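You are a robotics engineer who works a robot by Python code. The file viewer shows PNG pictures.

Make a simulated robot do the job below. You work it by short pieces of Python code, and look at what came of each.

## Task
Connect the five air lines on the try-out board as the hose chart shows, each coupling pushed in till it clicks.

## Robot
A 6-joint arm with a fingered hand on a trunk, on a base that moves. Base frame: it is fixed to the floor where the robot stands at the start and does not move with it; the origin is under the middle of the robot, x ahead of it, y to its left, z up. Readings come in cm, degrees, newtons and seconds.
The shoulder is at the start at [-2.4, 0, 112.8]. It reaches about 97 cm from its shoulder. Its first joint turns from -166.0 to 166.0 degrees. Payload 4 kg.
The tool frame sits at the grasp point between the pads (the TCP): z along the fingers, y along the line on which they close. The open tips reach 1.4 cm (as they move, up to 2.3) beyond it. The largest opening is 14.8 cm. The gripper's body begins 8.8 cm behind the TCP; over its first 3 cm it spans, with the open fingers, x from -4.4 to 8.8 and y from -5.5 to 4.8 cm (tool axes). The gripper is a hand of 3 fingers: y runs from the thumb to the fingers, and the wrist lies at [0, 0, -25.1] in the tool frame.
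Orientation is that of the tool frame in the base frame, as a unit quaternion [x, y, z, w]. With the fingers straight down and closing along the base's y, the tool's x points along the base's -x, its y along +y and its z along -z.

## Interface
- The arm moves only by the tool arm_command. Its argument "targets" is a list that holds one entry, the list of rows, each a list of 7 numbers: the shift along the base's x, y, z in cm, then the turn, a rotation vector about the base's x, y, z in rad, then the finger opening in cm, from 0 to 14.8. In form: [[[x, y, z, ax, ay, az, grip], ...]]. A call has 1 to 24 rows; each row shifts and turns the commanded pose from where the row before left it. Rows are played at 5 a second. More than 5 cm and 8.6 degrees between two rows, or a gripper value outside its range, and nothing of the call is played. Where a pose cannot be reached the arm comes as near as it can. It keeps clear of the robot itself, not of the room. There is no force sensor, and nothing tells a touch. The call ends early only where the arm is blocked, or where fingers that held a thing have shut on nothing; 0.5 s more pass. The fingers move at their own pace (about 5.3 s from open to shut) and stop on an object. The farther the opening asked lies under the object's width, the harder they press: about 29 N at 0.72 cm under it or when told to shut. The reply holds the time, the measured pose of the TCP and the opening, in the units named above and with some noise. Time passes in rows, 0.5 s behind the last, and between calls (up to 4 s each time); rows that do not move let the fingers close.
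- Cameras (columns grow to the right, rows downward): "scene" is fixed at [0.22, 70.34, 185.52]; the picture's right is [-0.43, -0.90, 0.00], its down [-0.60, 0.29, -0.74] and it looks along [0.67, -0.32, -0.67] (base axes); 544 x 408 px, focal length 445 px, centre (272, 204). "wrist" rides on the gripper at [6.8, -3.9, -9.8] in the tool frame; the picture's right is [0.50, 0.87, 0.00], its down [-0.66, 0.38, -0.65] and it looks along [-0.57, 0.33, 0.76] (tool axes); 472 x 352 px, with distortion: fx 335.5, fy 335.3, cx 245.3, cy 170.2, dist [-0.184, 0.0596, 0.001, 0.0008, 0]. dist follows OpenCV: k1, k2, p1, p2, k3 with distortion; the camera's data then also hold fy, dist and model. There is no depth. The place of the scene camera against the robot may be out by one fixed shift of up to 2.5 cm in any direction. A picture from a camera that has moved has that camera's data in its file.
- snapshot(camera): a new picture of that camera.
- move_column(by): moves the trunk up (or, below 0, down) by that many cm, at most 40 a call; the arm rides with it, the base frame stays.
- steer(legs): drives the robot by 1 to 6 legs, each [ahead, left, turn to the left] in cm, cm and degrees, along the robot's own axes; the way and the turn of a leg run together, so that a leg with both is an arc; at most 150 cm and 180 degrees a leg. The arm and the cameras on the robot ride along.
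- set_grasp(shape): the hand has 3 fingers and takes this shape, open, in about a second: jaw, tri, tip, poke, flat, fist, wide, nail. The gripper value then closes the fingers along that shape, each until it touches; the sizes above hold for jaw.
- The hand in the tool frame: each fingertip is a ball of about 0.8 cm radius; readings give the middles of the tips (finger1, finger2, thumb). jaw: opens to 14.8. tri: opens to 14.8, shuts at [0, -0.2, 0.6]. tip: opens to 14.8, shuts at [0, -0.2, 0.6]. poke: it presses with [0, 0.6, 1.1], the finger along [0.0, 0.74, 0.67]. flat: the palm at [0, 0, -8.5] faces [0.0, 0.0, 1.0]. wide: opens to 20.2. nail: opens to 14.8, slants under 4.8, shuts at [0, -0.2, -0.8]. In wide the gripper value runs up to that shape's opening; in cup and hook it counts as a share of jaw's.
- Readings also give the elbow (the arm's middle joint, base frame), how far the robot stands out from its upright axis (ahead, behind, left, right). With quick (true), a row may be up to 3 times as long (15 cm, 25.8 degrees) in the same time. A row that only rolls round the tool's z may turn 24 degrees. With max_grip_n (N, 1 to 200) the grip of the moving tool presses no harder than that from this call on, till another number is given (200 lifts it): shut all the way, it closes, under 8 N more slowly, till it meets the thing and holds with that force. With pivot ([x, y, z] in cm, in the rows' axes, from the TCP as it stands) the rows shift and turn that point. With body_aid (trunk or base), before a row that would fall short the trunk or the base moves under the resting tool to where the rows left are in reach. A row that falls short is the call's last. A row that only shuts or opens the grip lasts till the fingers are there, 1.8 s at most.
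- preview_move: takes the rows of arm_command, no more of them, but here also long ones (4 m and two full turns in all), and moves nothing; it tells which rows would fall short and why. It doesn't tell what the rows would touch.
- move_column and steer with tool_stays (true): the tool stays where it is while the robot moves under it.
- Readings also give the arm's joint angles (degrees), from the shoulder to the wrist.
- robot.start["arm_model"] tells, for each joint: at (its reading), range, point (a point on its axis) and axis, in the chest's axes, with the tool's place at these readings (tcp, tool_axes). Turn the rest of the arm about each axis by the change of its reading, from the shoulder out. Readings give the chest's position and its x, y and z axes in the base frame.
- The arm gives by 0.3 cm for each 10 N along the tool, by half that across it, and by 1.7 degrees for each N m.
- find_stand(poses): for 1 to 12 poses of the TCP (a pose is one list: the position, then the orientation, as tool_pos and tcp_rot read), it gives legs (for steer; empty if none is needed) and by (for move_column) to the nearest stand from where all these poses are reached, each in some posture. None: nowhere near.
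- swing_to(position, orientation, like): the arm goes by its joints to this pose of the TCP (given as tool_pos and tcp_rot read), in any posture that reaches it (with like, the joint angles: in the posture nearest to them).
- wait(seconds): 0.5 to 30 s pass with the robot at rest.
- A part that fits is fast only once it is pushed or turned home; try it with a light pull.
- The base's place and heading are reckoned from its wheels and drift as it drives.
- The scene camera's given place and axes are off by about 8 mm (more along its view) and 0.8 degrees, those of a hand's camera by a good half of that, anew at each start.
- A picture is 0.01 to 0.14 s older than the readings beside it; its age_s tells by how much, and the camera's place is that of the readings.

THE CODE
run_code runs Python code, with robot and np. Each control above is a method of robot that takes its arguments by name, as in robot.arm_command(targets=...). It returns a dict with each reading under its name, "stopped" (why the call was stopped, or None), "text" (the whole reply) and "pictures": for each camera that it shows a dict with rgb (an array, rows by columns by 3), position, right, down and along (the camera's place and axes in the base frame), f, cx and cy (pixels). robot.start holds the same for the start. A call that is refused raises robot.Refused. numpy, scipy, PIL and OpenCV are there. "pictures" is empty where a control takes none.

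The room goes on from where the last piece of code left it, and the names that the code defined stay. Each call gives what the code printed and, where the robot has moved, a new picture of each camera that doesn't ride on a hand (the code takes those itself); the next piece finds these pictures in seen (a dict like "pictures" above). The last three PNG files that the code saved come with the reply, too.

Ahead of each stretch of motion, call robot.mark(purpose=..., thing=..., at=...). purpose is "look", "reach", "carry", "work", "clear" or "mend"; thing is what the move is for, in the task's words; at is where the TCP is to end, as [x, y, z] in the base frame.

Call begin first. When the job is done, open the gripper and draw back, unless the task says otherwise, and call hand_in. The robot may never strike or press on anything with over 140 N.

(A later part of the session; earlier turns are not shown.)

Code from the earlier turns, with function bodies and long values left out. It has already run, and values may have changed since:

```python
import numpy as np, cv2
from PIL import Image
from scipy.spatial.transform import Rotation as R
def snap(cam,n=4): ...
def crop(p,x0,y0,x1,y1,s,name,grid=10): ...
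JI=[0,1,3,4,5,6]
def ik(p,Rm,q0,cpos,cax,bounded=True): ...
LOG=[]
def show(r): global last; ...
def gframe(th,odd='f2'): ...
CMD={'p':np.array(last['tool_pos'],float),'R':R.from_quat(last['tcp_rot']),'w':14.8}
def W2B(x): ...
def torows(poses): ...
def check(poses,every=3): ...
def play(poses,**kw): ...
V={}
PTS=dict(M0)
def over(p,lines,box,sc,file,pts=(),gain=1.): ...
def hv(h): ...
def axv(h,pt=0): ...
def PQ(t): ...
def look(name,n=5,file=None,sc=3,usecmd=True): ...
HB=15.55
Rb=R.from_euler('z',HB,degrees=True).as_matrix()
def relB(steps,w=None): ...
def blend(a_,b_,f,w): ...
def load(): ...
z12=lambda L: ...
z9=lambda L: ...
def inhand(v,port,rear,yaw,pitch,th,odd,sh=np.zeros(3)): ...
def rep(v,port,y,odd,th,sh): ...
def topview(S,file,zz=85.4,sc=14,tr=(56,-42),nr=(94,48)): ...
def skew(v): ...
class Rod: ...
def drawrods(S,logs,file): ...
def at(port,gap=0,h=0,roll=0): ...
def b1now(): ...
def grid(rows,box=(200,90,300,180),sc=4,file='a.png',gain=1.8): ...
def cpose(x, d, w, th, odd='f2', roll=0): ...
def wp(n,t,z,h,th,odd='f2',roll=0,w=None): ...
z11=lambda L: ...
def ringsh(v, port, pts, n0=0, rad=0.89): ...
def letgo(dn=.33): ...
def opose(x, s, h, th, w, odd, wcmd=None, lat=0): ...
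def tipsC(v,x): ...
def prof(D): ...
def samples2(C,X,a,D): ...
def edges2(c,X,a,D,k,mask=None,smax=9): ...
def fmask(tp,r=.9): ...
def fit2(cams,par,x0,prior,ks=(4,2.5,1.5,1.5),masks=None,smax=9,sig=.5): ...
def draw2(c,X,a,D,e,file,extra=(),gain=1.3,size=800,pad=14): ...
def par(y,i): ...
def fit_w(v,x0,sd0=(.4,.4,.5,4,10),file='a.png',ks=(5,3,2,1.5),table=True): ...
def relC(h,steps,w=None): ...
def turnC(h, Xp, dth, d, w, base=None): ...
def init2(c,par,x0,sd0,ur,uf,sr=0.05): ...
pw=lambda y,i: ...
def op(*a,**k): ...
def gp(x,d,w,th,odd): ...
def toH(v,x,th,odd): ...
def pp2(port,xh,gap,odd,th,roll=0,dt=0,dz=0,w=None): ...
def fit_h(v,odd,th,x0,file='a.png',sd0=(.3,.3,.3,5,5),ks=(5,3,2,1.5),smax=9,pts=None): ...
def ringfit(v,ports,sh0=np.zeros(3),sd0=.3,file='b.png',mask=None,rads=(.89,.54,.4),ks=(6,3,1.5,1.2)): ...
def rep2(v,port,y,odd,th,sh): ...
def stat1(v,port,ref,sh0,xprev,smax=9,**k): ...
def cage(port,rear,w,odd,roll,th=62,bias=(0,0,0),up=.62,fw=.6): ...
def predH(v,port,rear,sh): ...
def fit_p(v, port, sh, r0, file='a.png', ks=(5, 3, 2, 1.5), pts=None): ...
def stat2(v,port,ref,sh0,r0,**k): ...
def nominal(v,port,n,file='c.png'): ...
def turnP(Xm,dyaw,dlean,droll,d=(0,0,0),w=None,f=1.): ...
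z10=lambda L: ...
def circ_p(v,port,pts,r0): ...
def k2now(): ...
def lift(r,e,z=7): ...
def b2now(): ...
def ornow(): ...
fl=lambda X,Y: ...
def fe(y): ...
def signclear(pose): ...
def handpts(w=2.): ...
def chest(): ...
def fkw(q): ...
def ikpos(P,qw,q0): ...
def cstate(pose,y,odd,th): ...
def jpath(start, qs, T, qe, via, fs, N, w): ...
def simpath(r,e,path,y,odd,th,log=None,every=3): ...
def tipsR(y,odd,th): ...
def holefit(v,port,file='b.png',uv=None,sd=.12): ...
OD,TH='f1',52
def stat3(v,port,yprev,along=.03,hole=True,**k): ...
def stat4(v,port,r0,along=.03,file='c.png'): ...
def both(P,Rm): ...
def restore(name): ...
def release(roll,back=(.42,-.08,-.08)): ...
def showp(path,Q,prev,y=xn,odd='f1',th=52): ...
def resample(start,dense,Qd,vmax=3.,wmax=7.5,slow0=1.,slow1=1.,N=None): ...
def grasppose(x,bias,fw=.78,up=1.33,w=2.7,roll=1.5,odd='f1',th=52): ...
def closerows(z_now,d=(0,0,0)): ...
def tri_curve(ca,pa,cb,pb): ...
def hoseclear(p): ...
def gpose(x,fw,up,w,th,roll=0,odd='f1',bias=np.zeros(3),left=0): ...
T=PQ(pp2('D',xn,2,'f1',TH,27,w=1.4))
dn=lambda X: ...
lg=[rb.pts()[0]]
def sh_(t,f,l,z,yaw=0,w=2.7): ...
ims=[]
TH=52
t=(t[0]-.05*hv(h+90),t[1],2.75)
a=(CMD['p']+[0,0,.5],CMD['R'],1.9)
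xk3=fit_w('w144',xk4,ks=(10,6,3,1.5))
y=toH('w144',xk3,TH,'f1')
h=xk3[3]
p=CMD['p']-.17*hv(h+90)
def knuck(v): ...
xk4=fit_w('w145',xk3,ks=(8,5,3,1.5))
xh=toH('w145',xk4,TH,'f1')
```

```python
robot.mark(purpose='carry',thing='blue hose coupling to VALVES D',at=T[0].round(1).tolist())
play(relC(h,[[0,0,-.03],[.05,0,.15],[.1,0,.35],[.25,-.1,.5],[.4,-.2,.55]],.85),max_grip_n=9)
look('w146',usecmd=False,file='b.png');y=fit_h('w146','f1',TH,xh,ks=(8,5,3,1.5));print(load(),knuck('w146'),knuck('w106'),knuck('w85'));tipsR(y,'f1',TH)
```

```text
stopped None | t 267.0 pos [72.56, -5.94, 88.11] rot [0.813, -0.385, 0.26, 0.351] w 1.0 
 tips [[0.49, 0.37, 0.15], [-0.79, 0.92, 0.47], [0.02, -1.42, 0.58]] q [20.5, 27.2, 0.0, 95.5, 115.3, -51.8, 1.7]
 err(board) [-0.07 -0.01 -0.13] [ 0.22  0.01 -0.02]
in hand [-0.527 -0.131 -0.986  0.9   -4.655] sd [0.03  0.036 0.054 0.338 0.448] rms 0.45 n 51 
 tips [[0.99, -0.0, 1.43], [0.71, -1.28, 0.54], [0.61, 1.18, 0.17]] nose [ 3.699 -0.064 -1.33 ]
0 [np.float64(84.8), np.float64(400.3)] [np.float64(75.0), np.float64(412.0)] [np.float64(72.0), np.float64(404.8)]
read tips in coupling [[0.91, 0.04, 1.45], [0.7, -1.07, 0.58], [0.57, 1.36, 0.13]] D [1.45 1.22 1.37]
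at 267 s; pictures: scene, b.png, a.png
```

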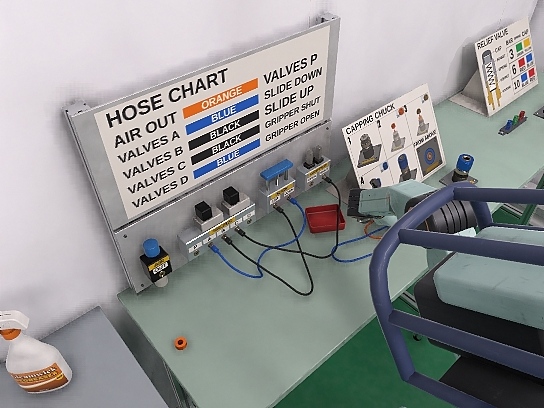

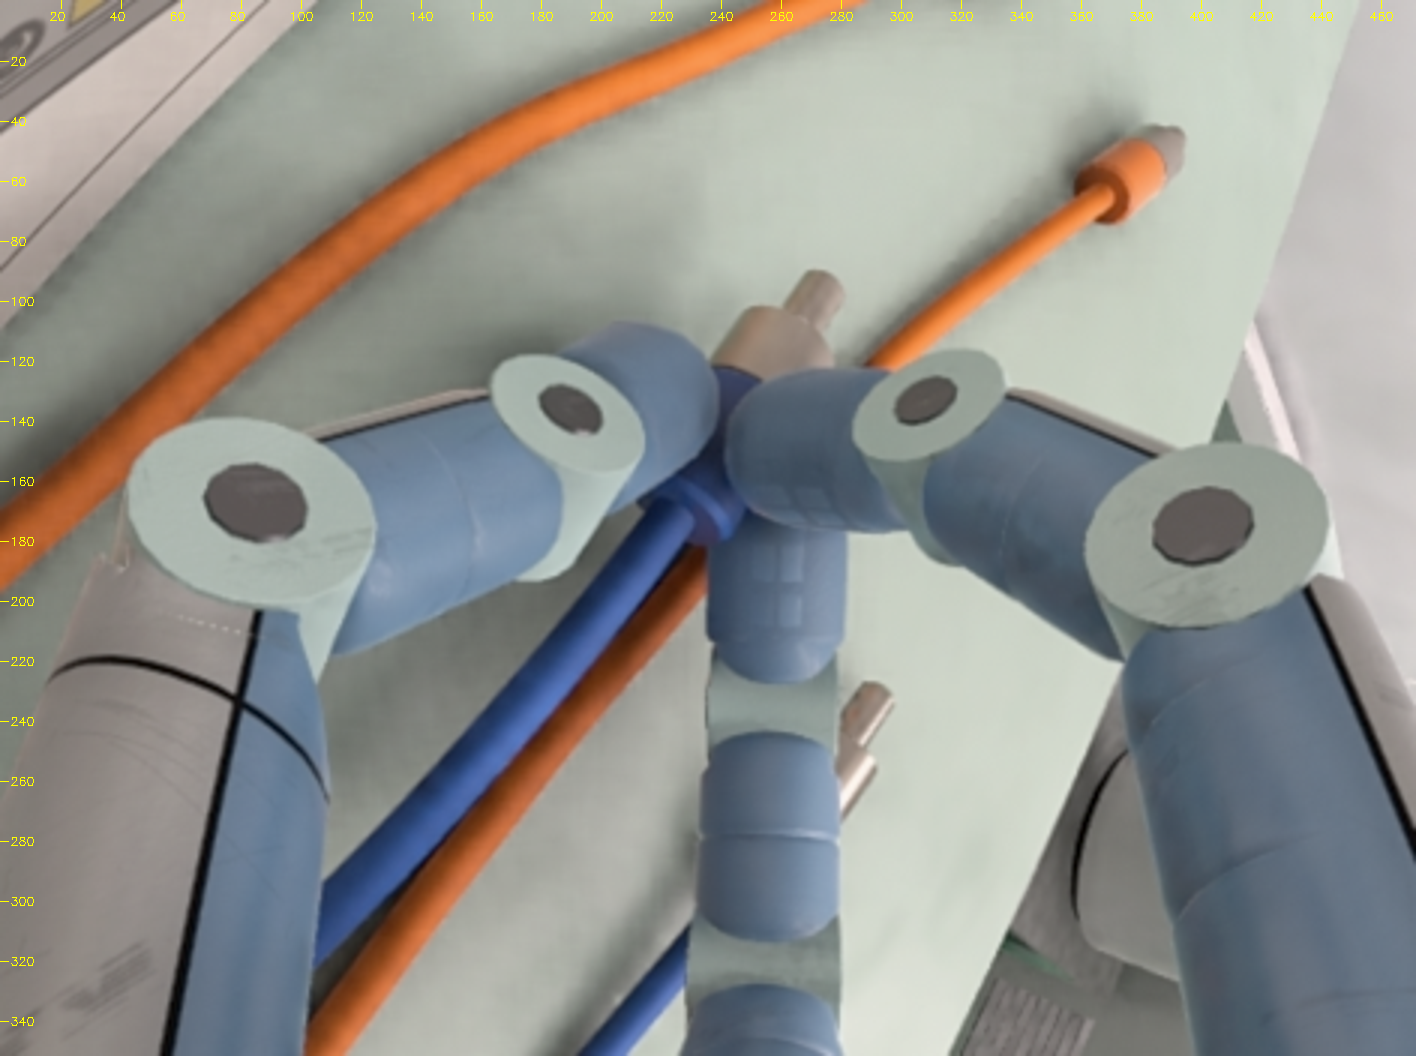

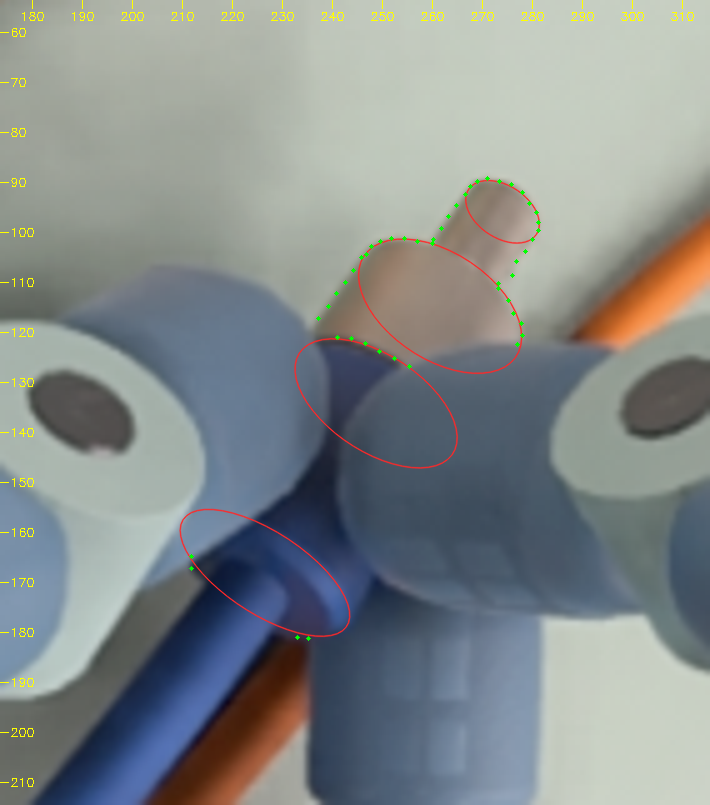

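```python
xh=y.copy();G=(CMD['p'],CMD['R'],.85);cpos,cax=chest();q0=np.array(last['joint angles'])[JI];qs,_=ik(G[0],G[1].as_matrix(),q0,cpos,cax)
T=PQ(pp2('D',xh+[0,0,0,0,3],2,'f1',TH,29,w=.85));qe,_=ik(T[0],T[1].as_matrix(),np.array([3,18,102,100,22,-20.]),cpos,cax);print(qs,qe)
dense,Qd=jpath(G,qs,T,qe,[(66,-27,89.8),(64.8,-25.3,91.7),(68,-14,93.7),(75,0,96.3),(83,12,96.6)],[(.09,.05),(.18,.17),(.38,.34),(.63,.58),(.86,.9)],150,.85)
path,Q=resample(G,dense,Qd,2.5,7,.8,1.0);print(len(path));print([round(signclear(p),1) for p in path[:5]],[hoseclear(p)[0] for p in path])
txt=robot.preview_move(targets=[torows(path[:24])])['text'];print(txt);assert 'every row' in txt
play(path[:8])
look('w147',file='b.png',usecmd=False);y=fit_h('w147','f1',TH,xh,ks=(8,5,3,1.5));tipsR(y,'f1',TH);print(knuck('w147'))
S=snap('scene',5);drawrods(S,[lg[9]],'c.png')
```

```text
[ 20.444  27.189  95.401 115.201 -51.965   1.803] [  5.919  14.358 108.195 114.788  23.909 -34.606]
24
[np.float64(3.0), np.float64(4.3), np.float64(6.6), np.float64(8.3), np.float64(8.8)] [np.float64(7.2), np.float64(8.8), np.float64(12.0), np.float64(14.2), np.float64(13.0), np.float64(11.3), np.float64(9.8), np.float64(8.4), np.float64(7.4), np.float64(6.8), np.float64(5.9), np.float64(4.8), np.float64(4.1), np.float64(4.0), np.float64(4.3), np.float64(5.0), np.float64(3.8), np.float64(3.2), np.float64(2.2), np.float64(2.3), np.float64(2.8), np.float64(2.4), np.float64(1.7), np.float64(1.3)]
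every row is in reach
fingertips at the last pose, as now bent (base frame): [[79.7, 37.4, 95.4], [79.6, 36.7, 94.1], [78.8, 39.0, 94.9]]
stopped None | t 269.0 pos [69.05, 2.88, 93.42] rot [0.899, -0.227, 0.316, 0.203] w 1.04 
 tips [[0.51, 0.33, 0.28], [-0.95, 1.03, 0.51], [0.02, -1.42, 0.58]] q [19.4, 5.7, 0.0, 116.8, 114.2, -27.9, -8.8]
 err(board) [-0.13 -0.08 -0.01] [-0.24  0.01 -0.02]
in hand [-0.478 -0.181 -1.067  1.901 -1.799] sd [0.03  0.035 0.056 0.334 0.491] rms 0.45 n 48 
 tips [[1.03, 0.04, 1.38], [0.65, -1.32, 0.48], [0.61, 1.23, 0.2]] nose [ 3.757 -0.04  -1.2  ]
read tips in coupling [[1.03, 0.11, 1.41], [0.63, -1.21, 0.53], [0.55, 1.4, 0.18]] D [1.41 1.32 1.41]
[np.float64(83.3), np.float64(401.6)]
at 269 s; pictures: scene, b.png, a.png, c.png
```

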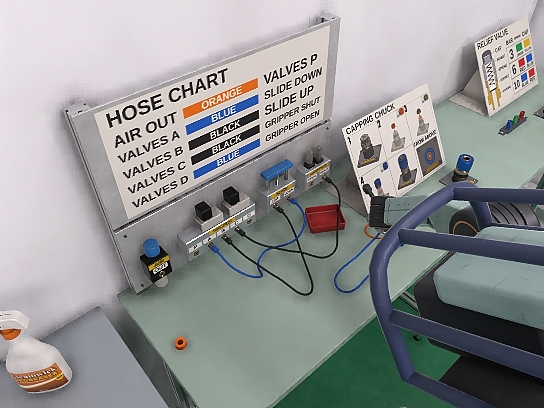

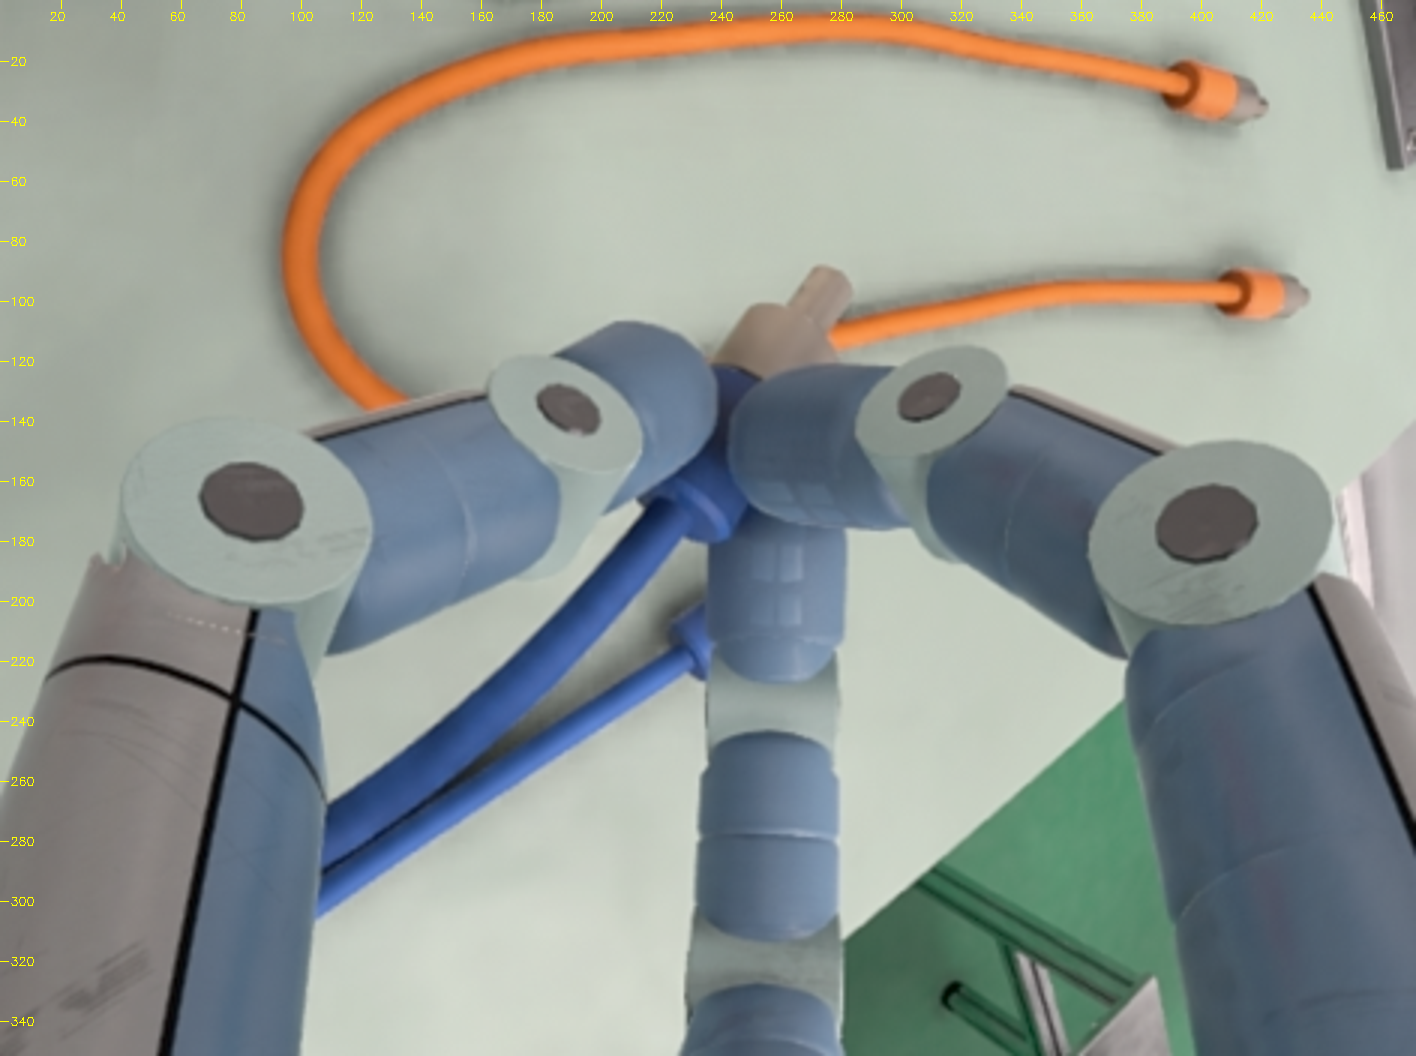

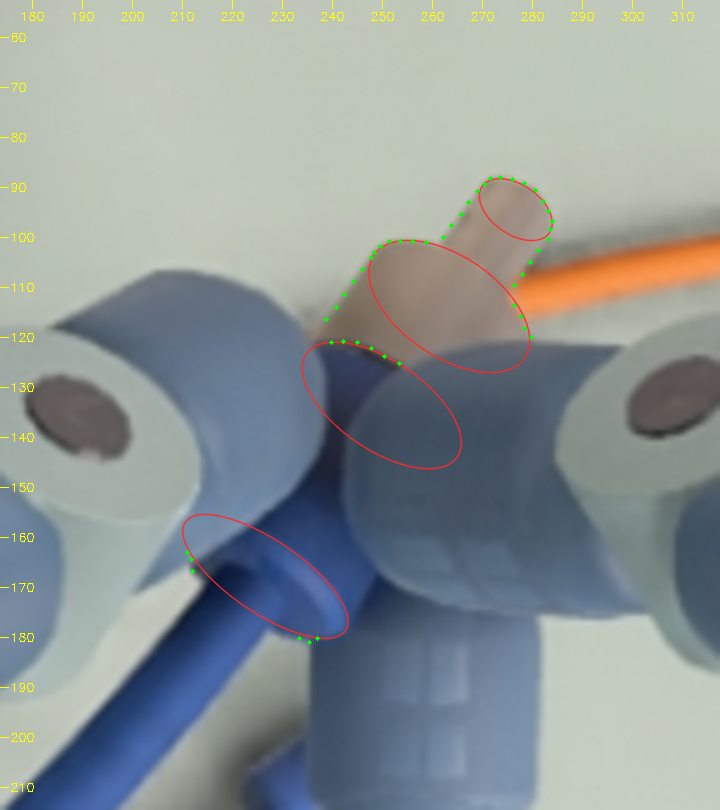

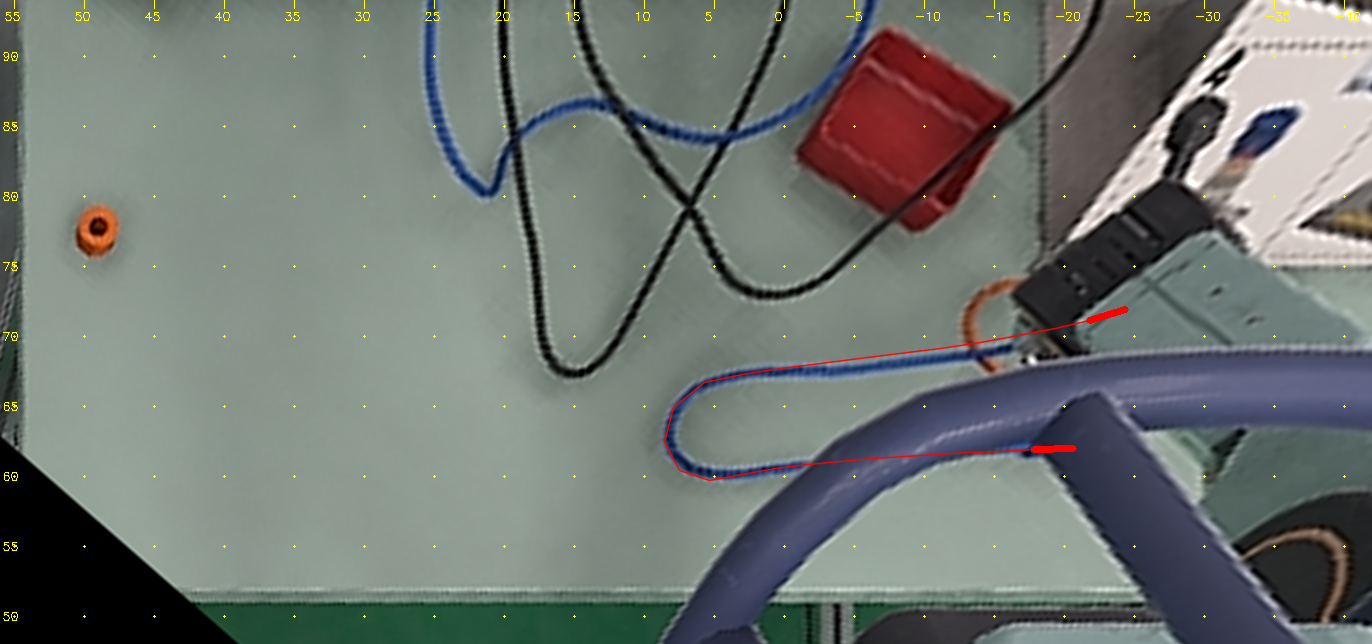

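```python
xh=y.copy();T2=PQ(pp2('D',xh+[0,0,0,1,0],1.2,'f1',TH,29,w=.85));dP=T2[0]-T[0];dR=(T2[1]*T[1].inv()).as_rotvec()
rest=[(p+dP*f,R.from_rotvec(dR*f)*q,w) for (p,q,w),f in zip(path[8:],np.clip((np.arange(16)-10)/5,0,1))];check(rest,4)
robot.mark(purpose='carry',thing='blue hose coupling to VALVES D',at=T2[0].round(1).tolist())
play(rest)
look('w148',file='b.png',usecmd=False);y=fit_h('w148','f1',TH,xh,ks=(8,5,3,1.5));tipsR(y,'f1',TH);print(knuck('w148'))
sh,rv=holefit('w148','D','c.png');s2=ringfit('w148',['D'],sh,sd0=1,ks=(1.5,1.2,1.2),file='c.png');print('along',s2@rv-.54)
sh=sh+.03*rv;V['w148']['sh']=sh;rep2('w148','D',y,'f1',TH,sh);b=W2B(V['w148']['P']-CMD['p'])-sh;print('bias',b)
```

```text
3 tcp [71.2 -6.9 95.2] cam [ 72.5  -1.5 106.5] wr [ 57.8   4.2 113.3] q [ 14.   0. 120. 115. -18. -15.] e 0.0 dq 3
7 tcp [75.8  1.5 96.4] cam [ 74.7   6.3 107.9] wr [ 58.5   7.  113.6] q [  9.  -0. 120. 115.  -6. -20.] e 0.0 dq 3
11 tcp [81.2  9.6 96.6] cam [ 77.5  12.9 108.1] wr [ 61.4   8.1 112. ] q [  7.   5. 116. 114.  10. -27.] e 0.0 dq 4
15 tcp [87.2 14.9 95.2] cam [ 82.   16.7 106.5] wr [ 67.    8.6 108.7] q [  5.  15. 107. 114.  21. -32.] e 0.0 dq 2
stopped None | t 272.6 pos [79.81, 37.74, 95.21] rot [0.851, 0.209, 0.455, -0.156] w 1.05 
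 tips [[0.41, 0.44, 0.35], [-0.84, 1.02, 0.48], [-0.03, -1.34, 0.57]] q [5.0, 14.8, 0.0, 106.8, 114.4, 21.1, -32.2]
 err(board) [-0.19  0.02 -0.02] [-0.01  0.07 -0.16]
in hand [-0.471 -0.263 -1.078  3.873 -3.56 ] sd [0.031 0.04  0.058 0.444 0.57 ] rms 0.71 n 47 
 tips [[0.94, 0.07, 1.52], [0.44, -1.2, 0.61], [0.53, 1.31, 0.25]] nose [ 3.751  0.023 -1.341]
read tips in coupling [[1.02, 0.01, 1.38], [0.6, -1.09, 0.65], [0.57, 1.37, 0.21]] D [1.38 1.27 1.39]
[np.float64(84.0), np.float64(401.3)]
hole px [291.3  75.1] shift [-0.071 -0.074 -0.05 ] ray [ 0.653 -0.101 -0.751]
ring shift [ 0.273 -0.132 -0.449] sd [0.037 0.007 0.043] n 143
along -0.011120026183742304
nose [-1.246  0.198 -0.092] rear [-5.484  0.077 -0.005] yaw,pitch [ 1.6 -1.2]
bias [-0.046  0.143  0.044]
at 273 s; pictures: scene, b.png, a.png, c.png
```

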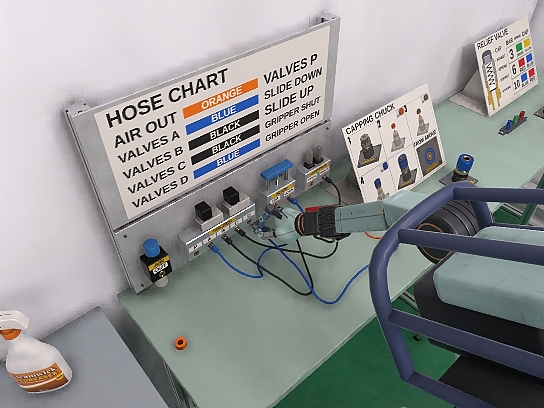

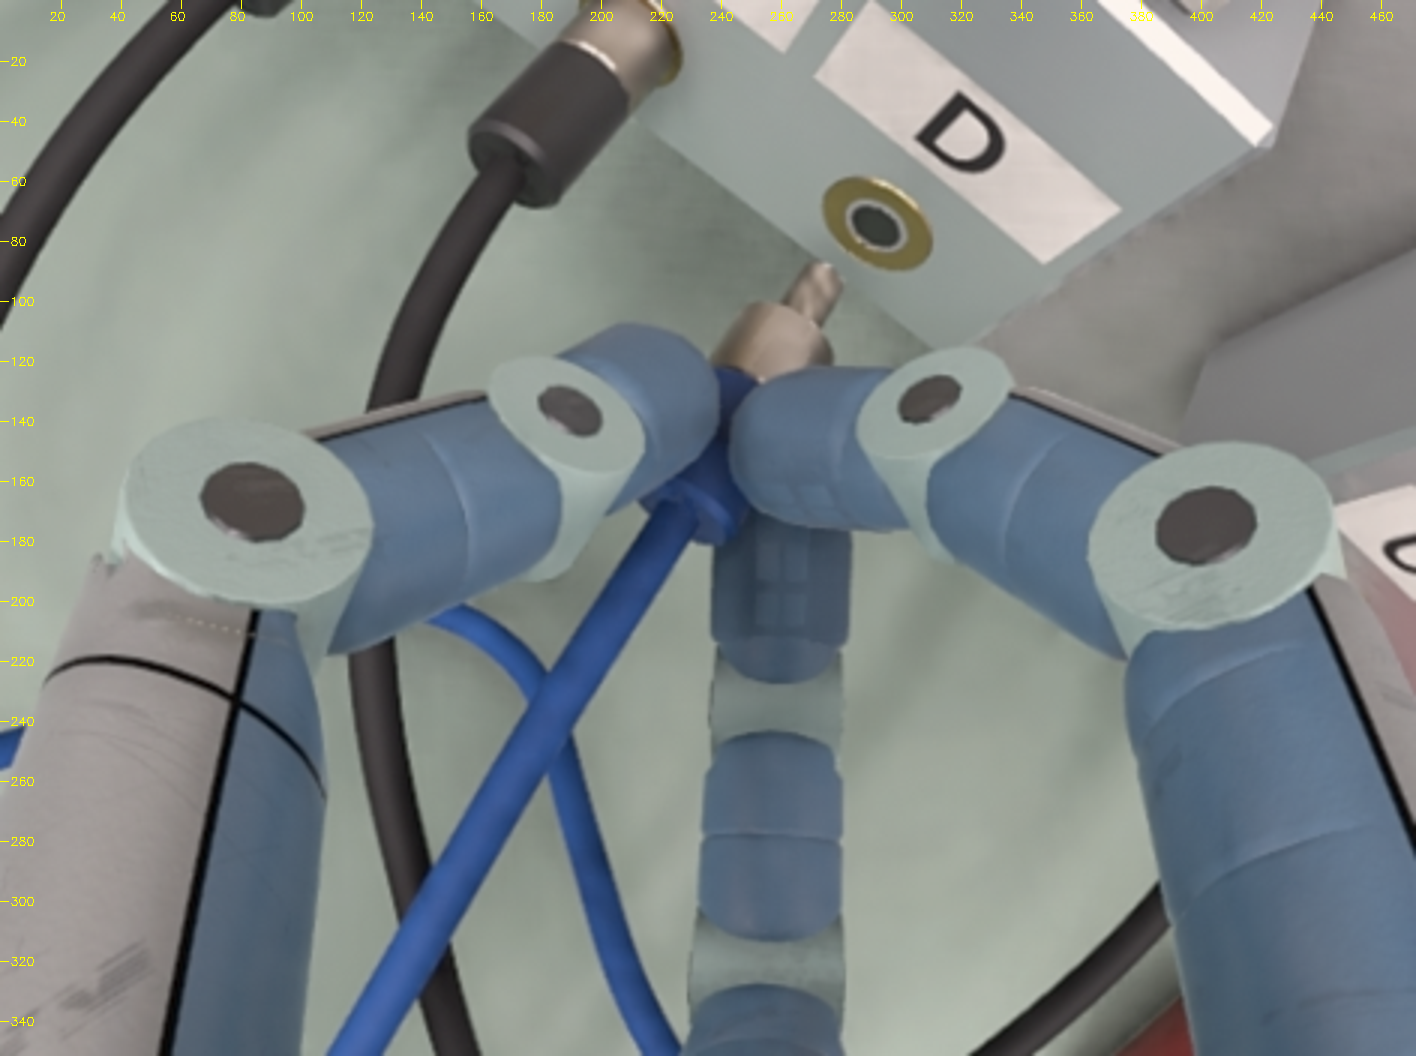

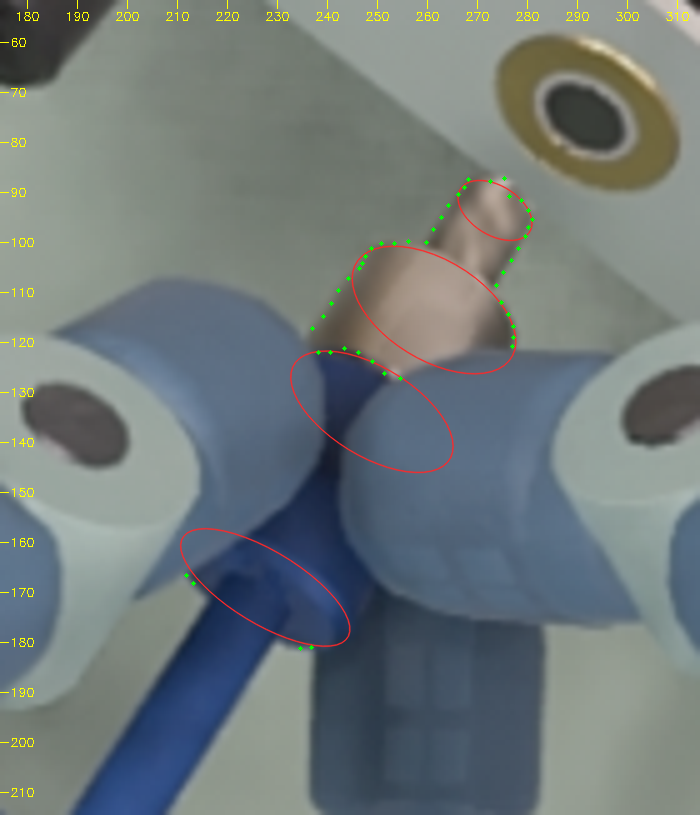

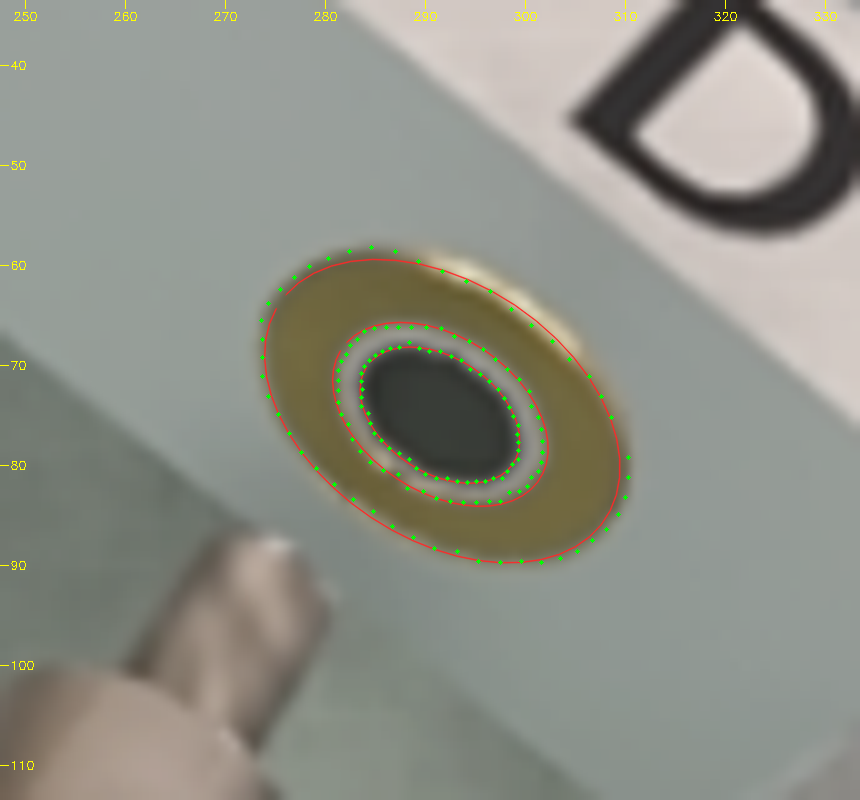

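```python
nose=lambda y: CMD['p']+CMD['R'].apply(gframe(TH,OD)@(y[:3]+4.24*axv(y[3],y[4])))
play([turnP(nose(y),-1.3,1.,0,(.97,-.2,.04),None,f) for f in (.55,1)])
SH0=sh.copy();y,e=stat3('w149','D',y);tipsR(y,OD,TH)
```

```text
stopped None | t 273.4 pos [80.81, 37.82, 95.32] rot [0.849, 0.204, 0.464, -0.151] w 1.05 
 tips [[0.41, 0.44, 0.35], [-0.84, 1.02, 0.48], [-0.03, -1.34, 0.57]] q [4.7, 15.8, 0.0, 105.7, 118.6, 20.7, -36.0]
 err(board) [-0.15 -0.05  0.12] [-0.25  0.09  0.27]
in hand [-0.432 -0.323 -1.118  4.642 -2.994] sd [0.039 0.045 0.069 0.445 0.589] rms 0.72 n 46 
 tips [[0.88, 0.11, 1.57], [0.47, -1.1, 0.65], [0.53, 1.33, 0.33]] nose [ 3.788  0.02  -1.34 ]
ring shift [-0.09  -0.058 -0.057] sd [0.026 0.006 0.032] n 38
sh [-0.067 -0.062 -0.085]
nose [-0.258 -0.116  0.018] rear [-4.497 -0.197 -0.033] yaw,pitch [1.1 0.7]
tcp-port [-4.108 -0.484  1.111] actual-cmd [-0.062  0.017  0.115] load -1
read tips in coupling [[1.0, 0.06, 1.41], [0.56, -1.03, 0.68], [0.56, 1.43, 0.25]] D [1.41 1.24 1.45]
at 273 s; pictures: scene, a.png, b.png
```

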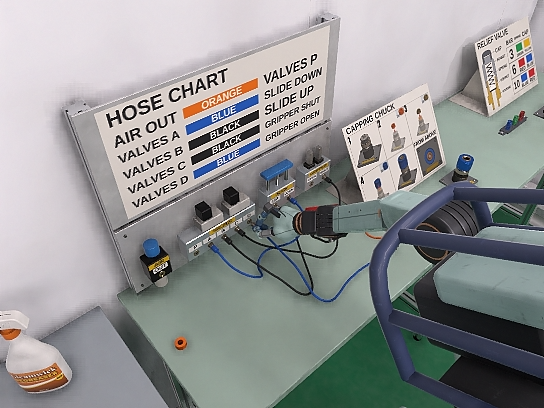

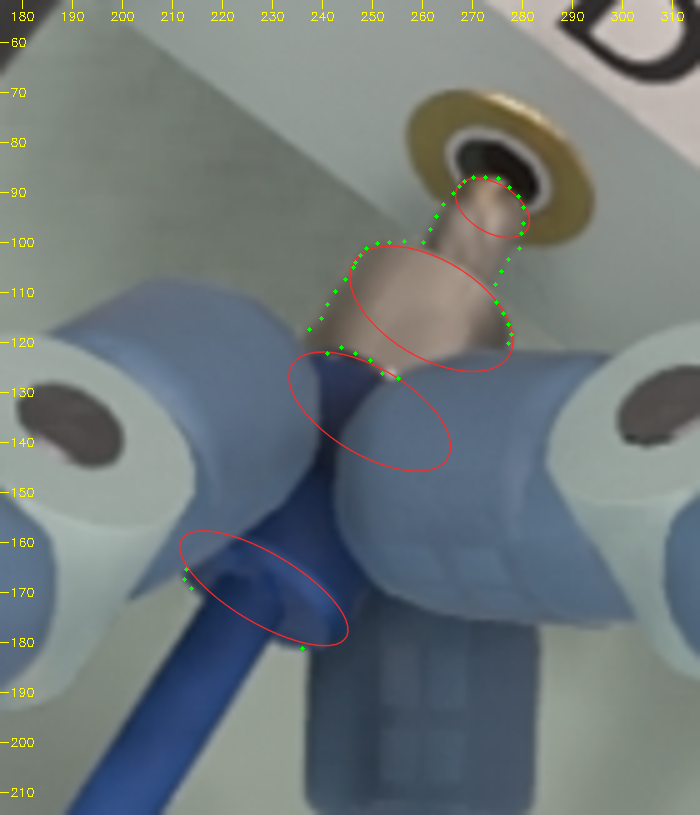

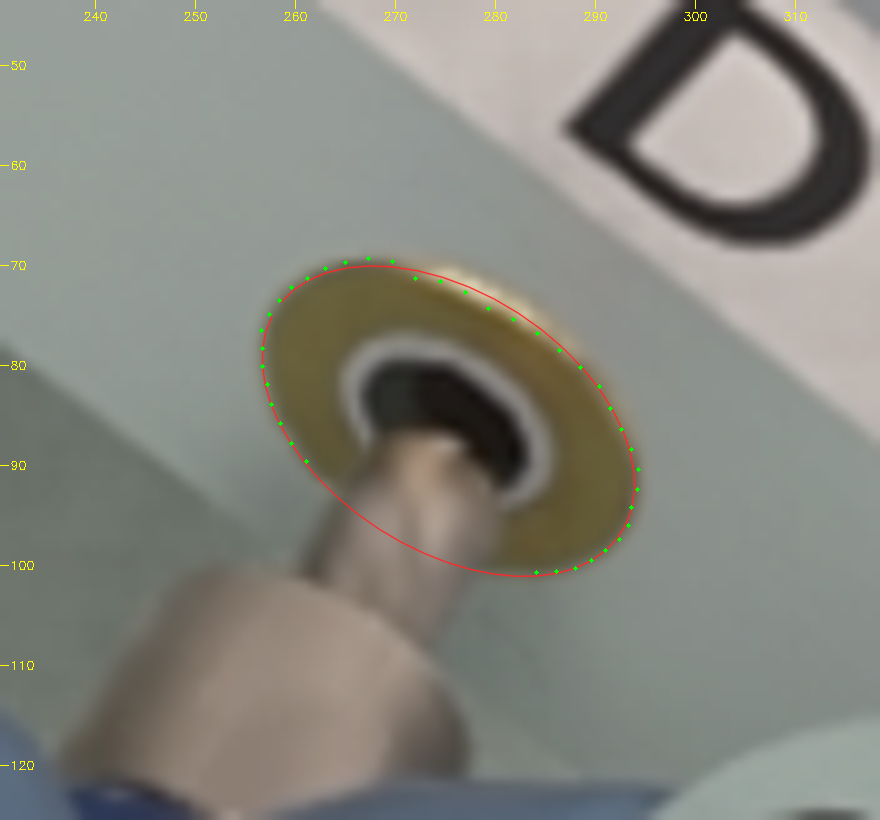

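```python
robot.mark(purpose='work',thing='blue hose coupling into VALVES D',at=(CMD['p']+Rb@[1.4,.1,-.1]).round(1).tolist())
play(relB([[.15,.09,-.07],[.2,0,0],[.2,0,0]]))
y,e=stat3('w150','D',y,smax=3.9);tipsR(y,OD,TH);print(knuck('w150'))
```

```text
stopped None | t 274.5 pos [81.21, 38.02, 95.09] rot [0.848, 0.204, 0.464, -0.151] w 1.07 
 tips [[0.41, 0.44, 0.35], [-0.84, 1.02, 0.48], [-0.03, -1.34, 0.57]] q [4.5, 16.4, 0.0, 104.8, 118.4, 20.3, -35.7]
 err(board) [-0.26 -0.06 -0.04] [-0.25  0.03  0.29]
in hand [-0.411 -0.303 -1.039  4.343 -4.674] sd [0.044 0.057 0.088 0.819 1.151] rms 0.68 n 32 
 tips [[0.8, 0.06, 1.51], [0.43, -1.11, 0.66], [0.48, 1.27, 0.26]] nose [ 3.803  0.017 -1.384]
ring shift [-0.116 -0.092 -0.131] sd [0.031 0.007 0.042] n 39
sh [-0.123 -0.091 -0.122]
nose [ 0.248  0.019 -0.101] rear [-3.99  -0.101 -0.036] yaw,pitch [ 1.6 -0.9]
tcp-port [-3.62  -0.366  1.028] actual-cmd [-0.124  0.045  0.103] load 2
read tips in coupling [[0.94, 0.05, 1.36], [0.53, -1.05, 0.62], [0.53, 1.41, 0.18]] D [1.36 1.22 1.42]
[np.float64(83.8), np.float64(401.6)]
at 275 s; pictures: scene, a.png, b.png
```

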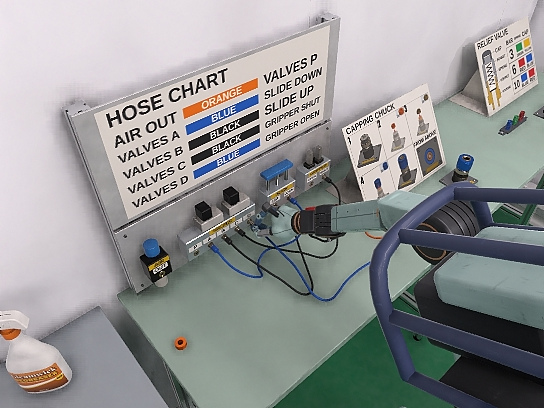

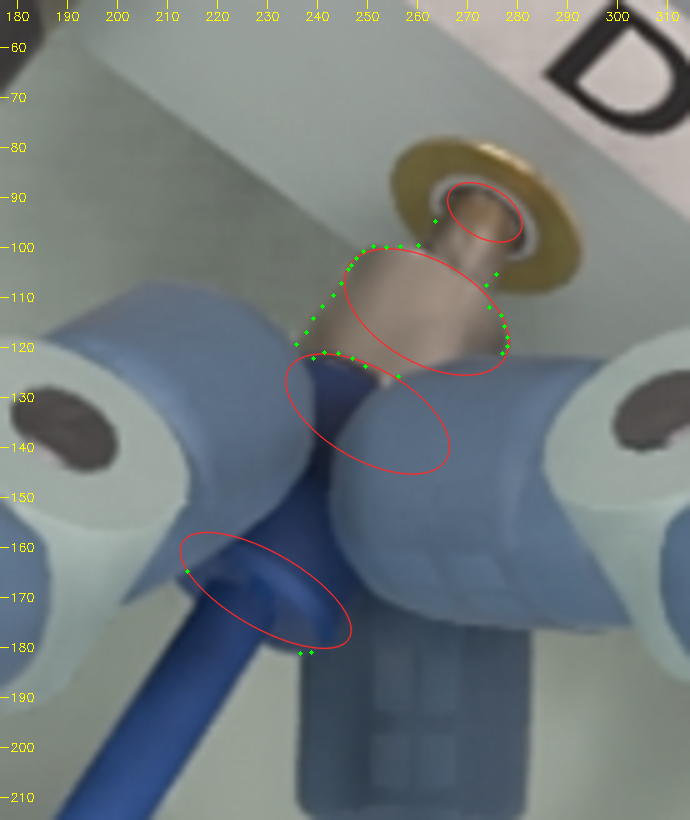

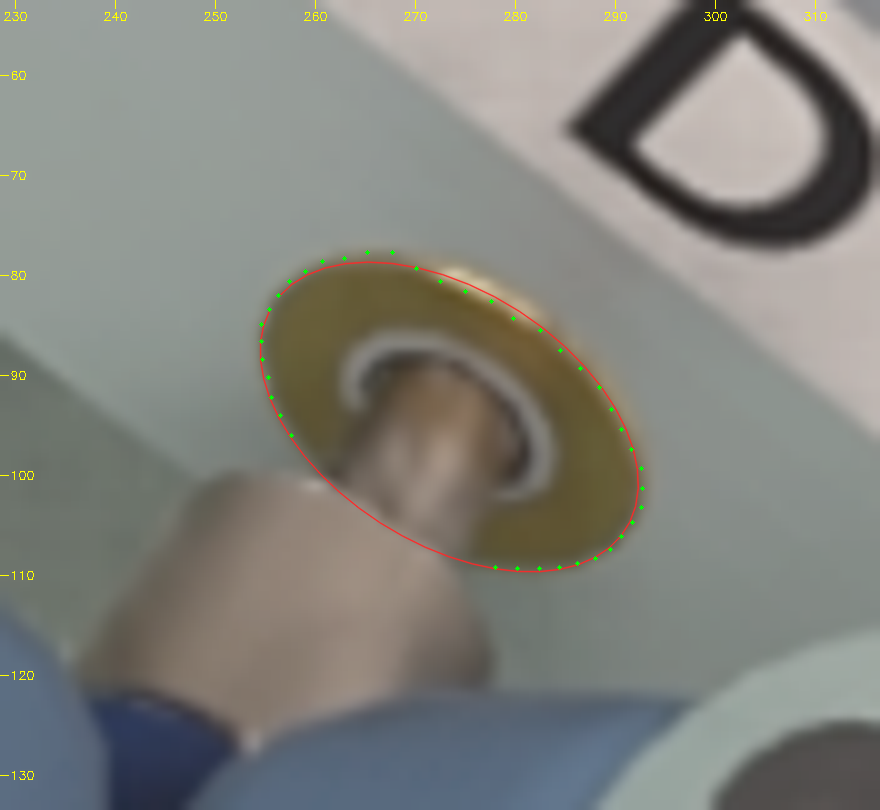

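```python
play(relB([[.2,.02,-.06],[.2,0,-.05],[.2,0,-.03],[.2,0,-.02]]))
y,e=stat3('w151','D',y,smax=3.4);tipsR(y,OD,TH);print(knuck('w151'));nominal('w151','D',-3.5,'c.png')
```

```text
stopped None | t 275.8 pos [81.84, 38.16, 95.0] rot [0.85, 0.204, 0.463, -0.15] w 1.08 
 tips [[0.42, 0.23, 0.23], [-0.78, 0.92, 0.43], [-0.06, -1.12, 0.48]] q [4.4, 17.4, 0.0, 103.3, 117.0, 20.0, -34.3]
 err(board) [-0.41 -0.11  0.03] [-0.35  0.25  0.21]
in hand [-0.483 -0.248 -0.98   6.178 -3.825] sd [0.129 0.138 0.19  1.547 1.775] rms 0.48 n 11 
 tips [[0.67, 0.12, 1.42], [0.43, -1.08, 0.61], [0.49, 1.13, 0.3]] nose [ 3.723  0.207 -1.263]
ring shift [-0.069 -0.031 -0.023] sd [0.028 0.006 0.038] n 23
sh [-0.041 -0.036 -0.062]
nose [ 0.786  0.092 -0.087] rear [-3.449 -0.115 -0.129] yaw,pitch [2.8 0.6]
tcp-port [-3.004 -0.405  0.857] actual-cmd [-0.308 -0.013  0.092] load 6
read tips in coupling [[0.9, 0.15, 1.28], [0.55, -1.01, 0.58], [0.59, 1.13, 0.24]] D [1.29 1.16 1.15]
[np.float64(84.6), np.float64(399.0)]
at 276 s; pictures: scene, a.png, b.png, c.png
```

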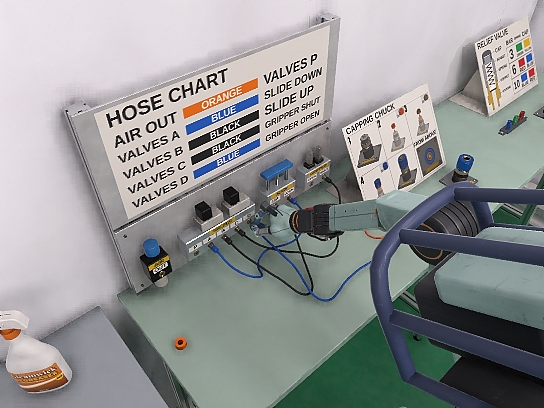

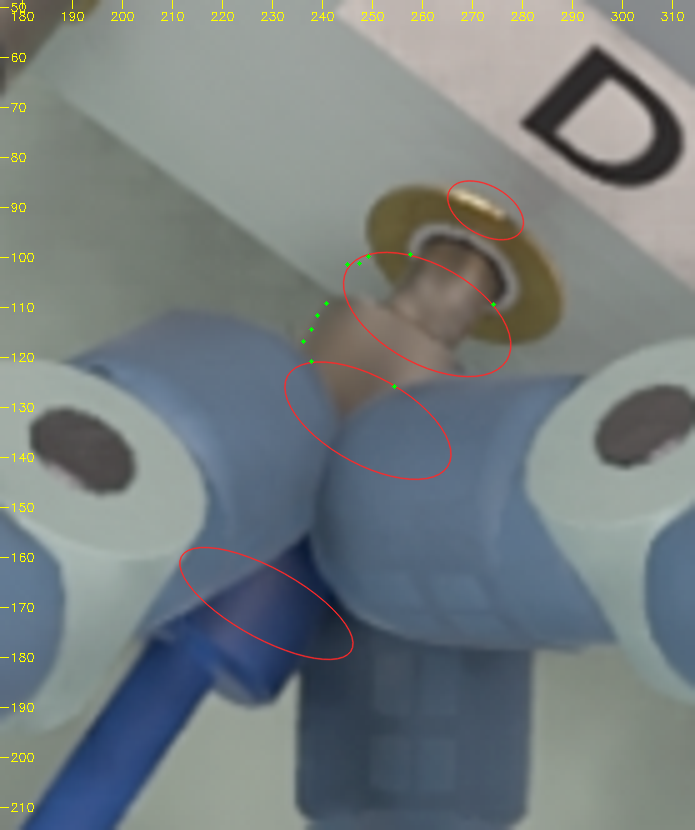

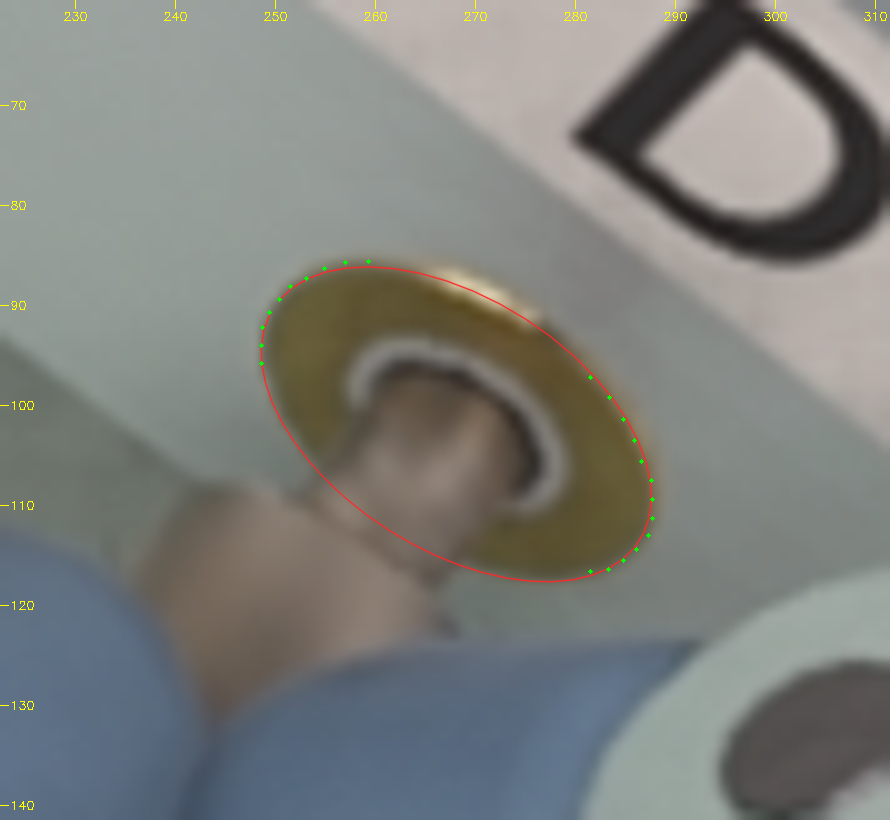

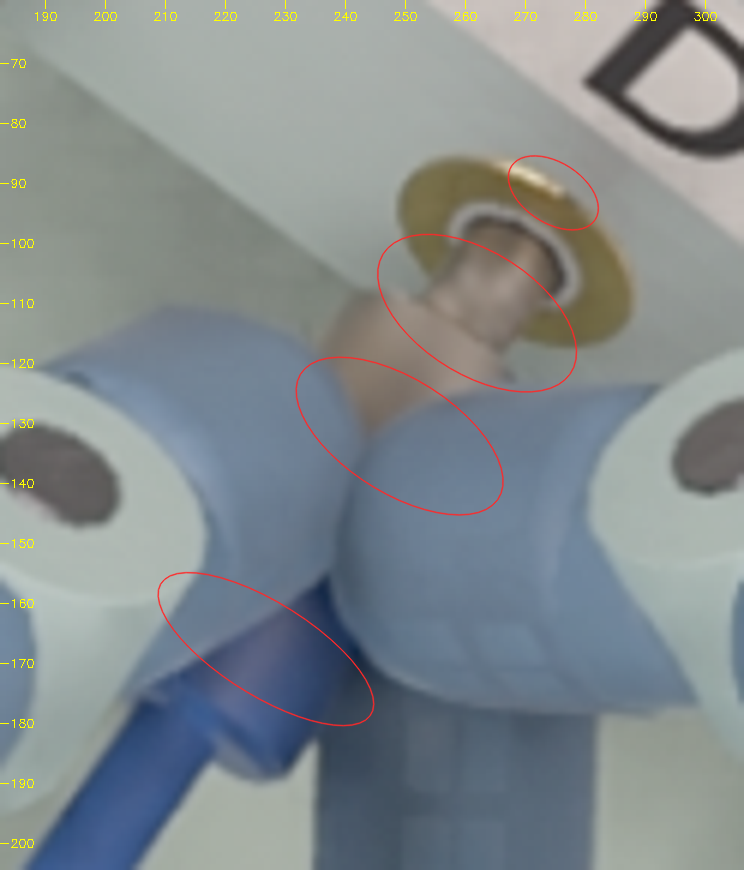

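```python
over(V['w151'],[],(180,75,300,215),8,'b.png',gain=1.6)
yp=fit_p('w151','D',V['w151']['sh'],np.array([-4.05,0,-.3]),pts=((217.5,177),(252.5,119)),ks=(2.5,1.5))
X=PTS['D']+Rb@(V['w151']['sh']+yp);a=np.r_[.2,0,0]-yp;xw=np.r_[X,HB+np.degrees(np.arctan2(a[1],a[0])),np.degrees(np.arcsin(a[2]/np.linalg.norm(a)))];y2=toH('w151',xw,TH,'f1');print(xw[3]-HB,xw[4],y2);tipsR(y2,'f1',TH)
S=snap('scene',5);crop(S,220,190,340,290,11,'c.png',10)
```

```text
rear [-3.907  0.025 -0.344] depth 0.33 mouth [-0.002 -0.003] sd [0.054 0.039 0.198] n 14 
 tips [[1.27, -0.67, 1.43], [0.97, -1.35, 0.16], [0.98, 0.74, 0.95]]
-0.3532211457618022 4.793209825240369 [-0.954 -0.257 -1.212  5.43   1.388]
read tips in coupling [[1.48, 0.13, 1.41], [1.09, -1.04, 0.75], [1.07, 1.1, 0.41]] D [1.42 1.28 1.17]
at 276 s; pictures: scene, b.png, a.png, c.png
```

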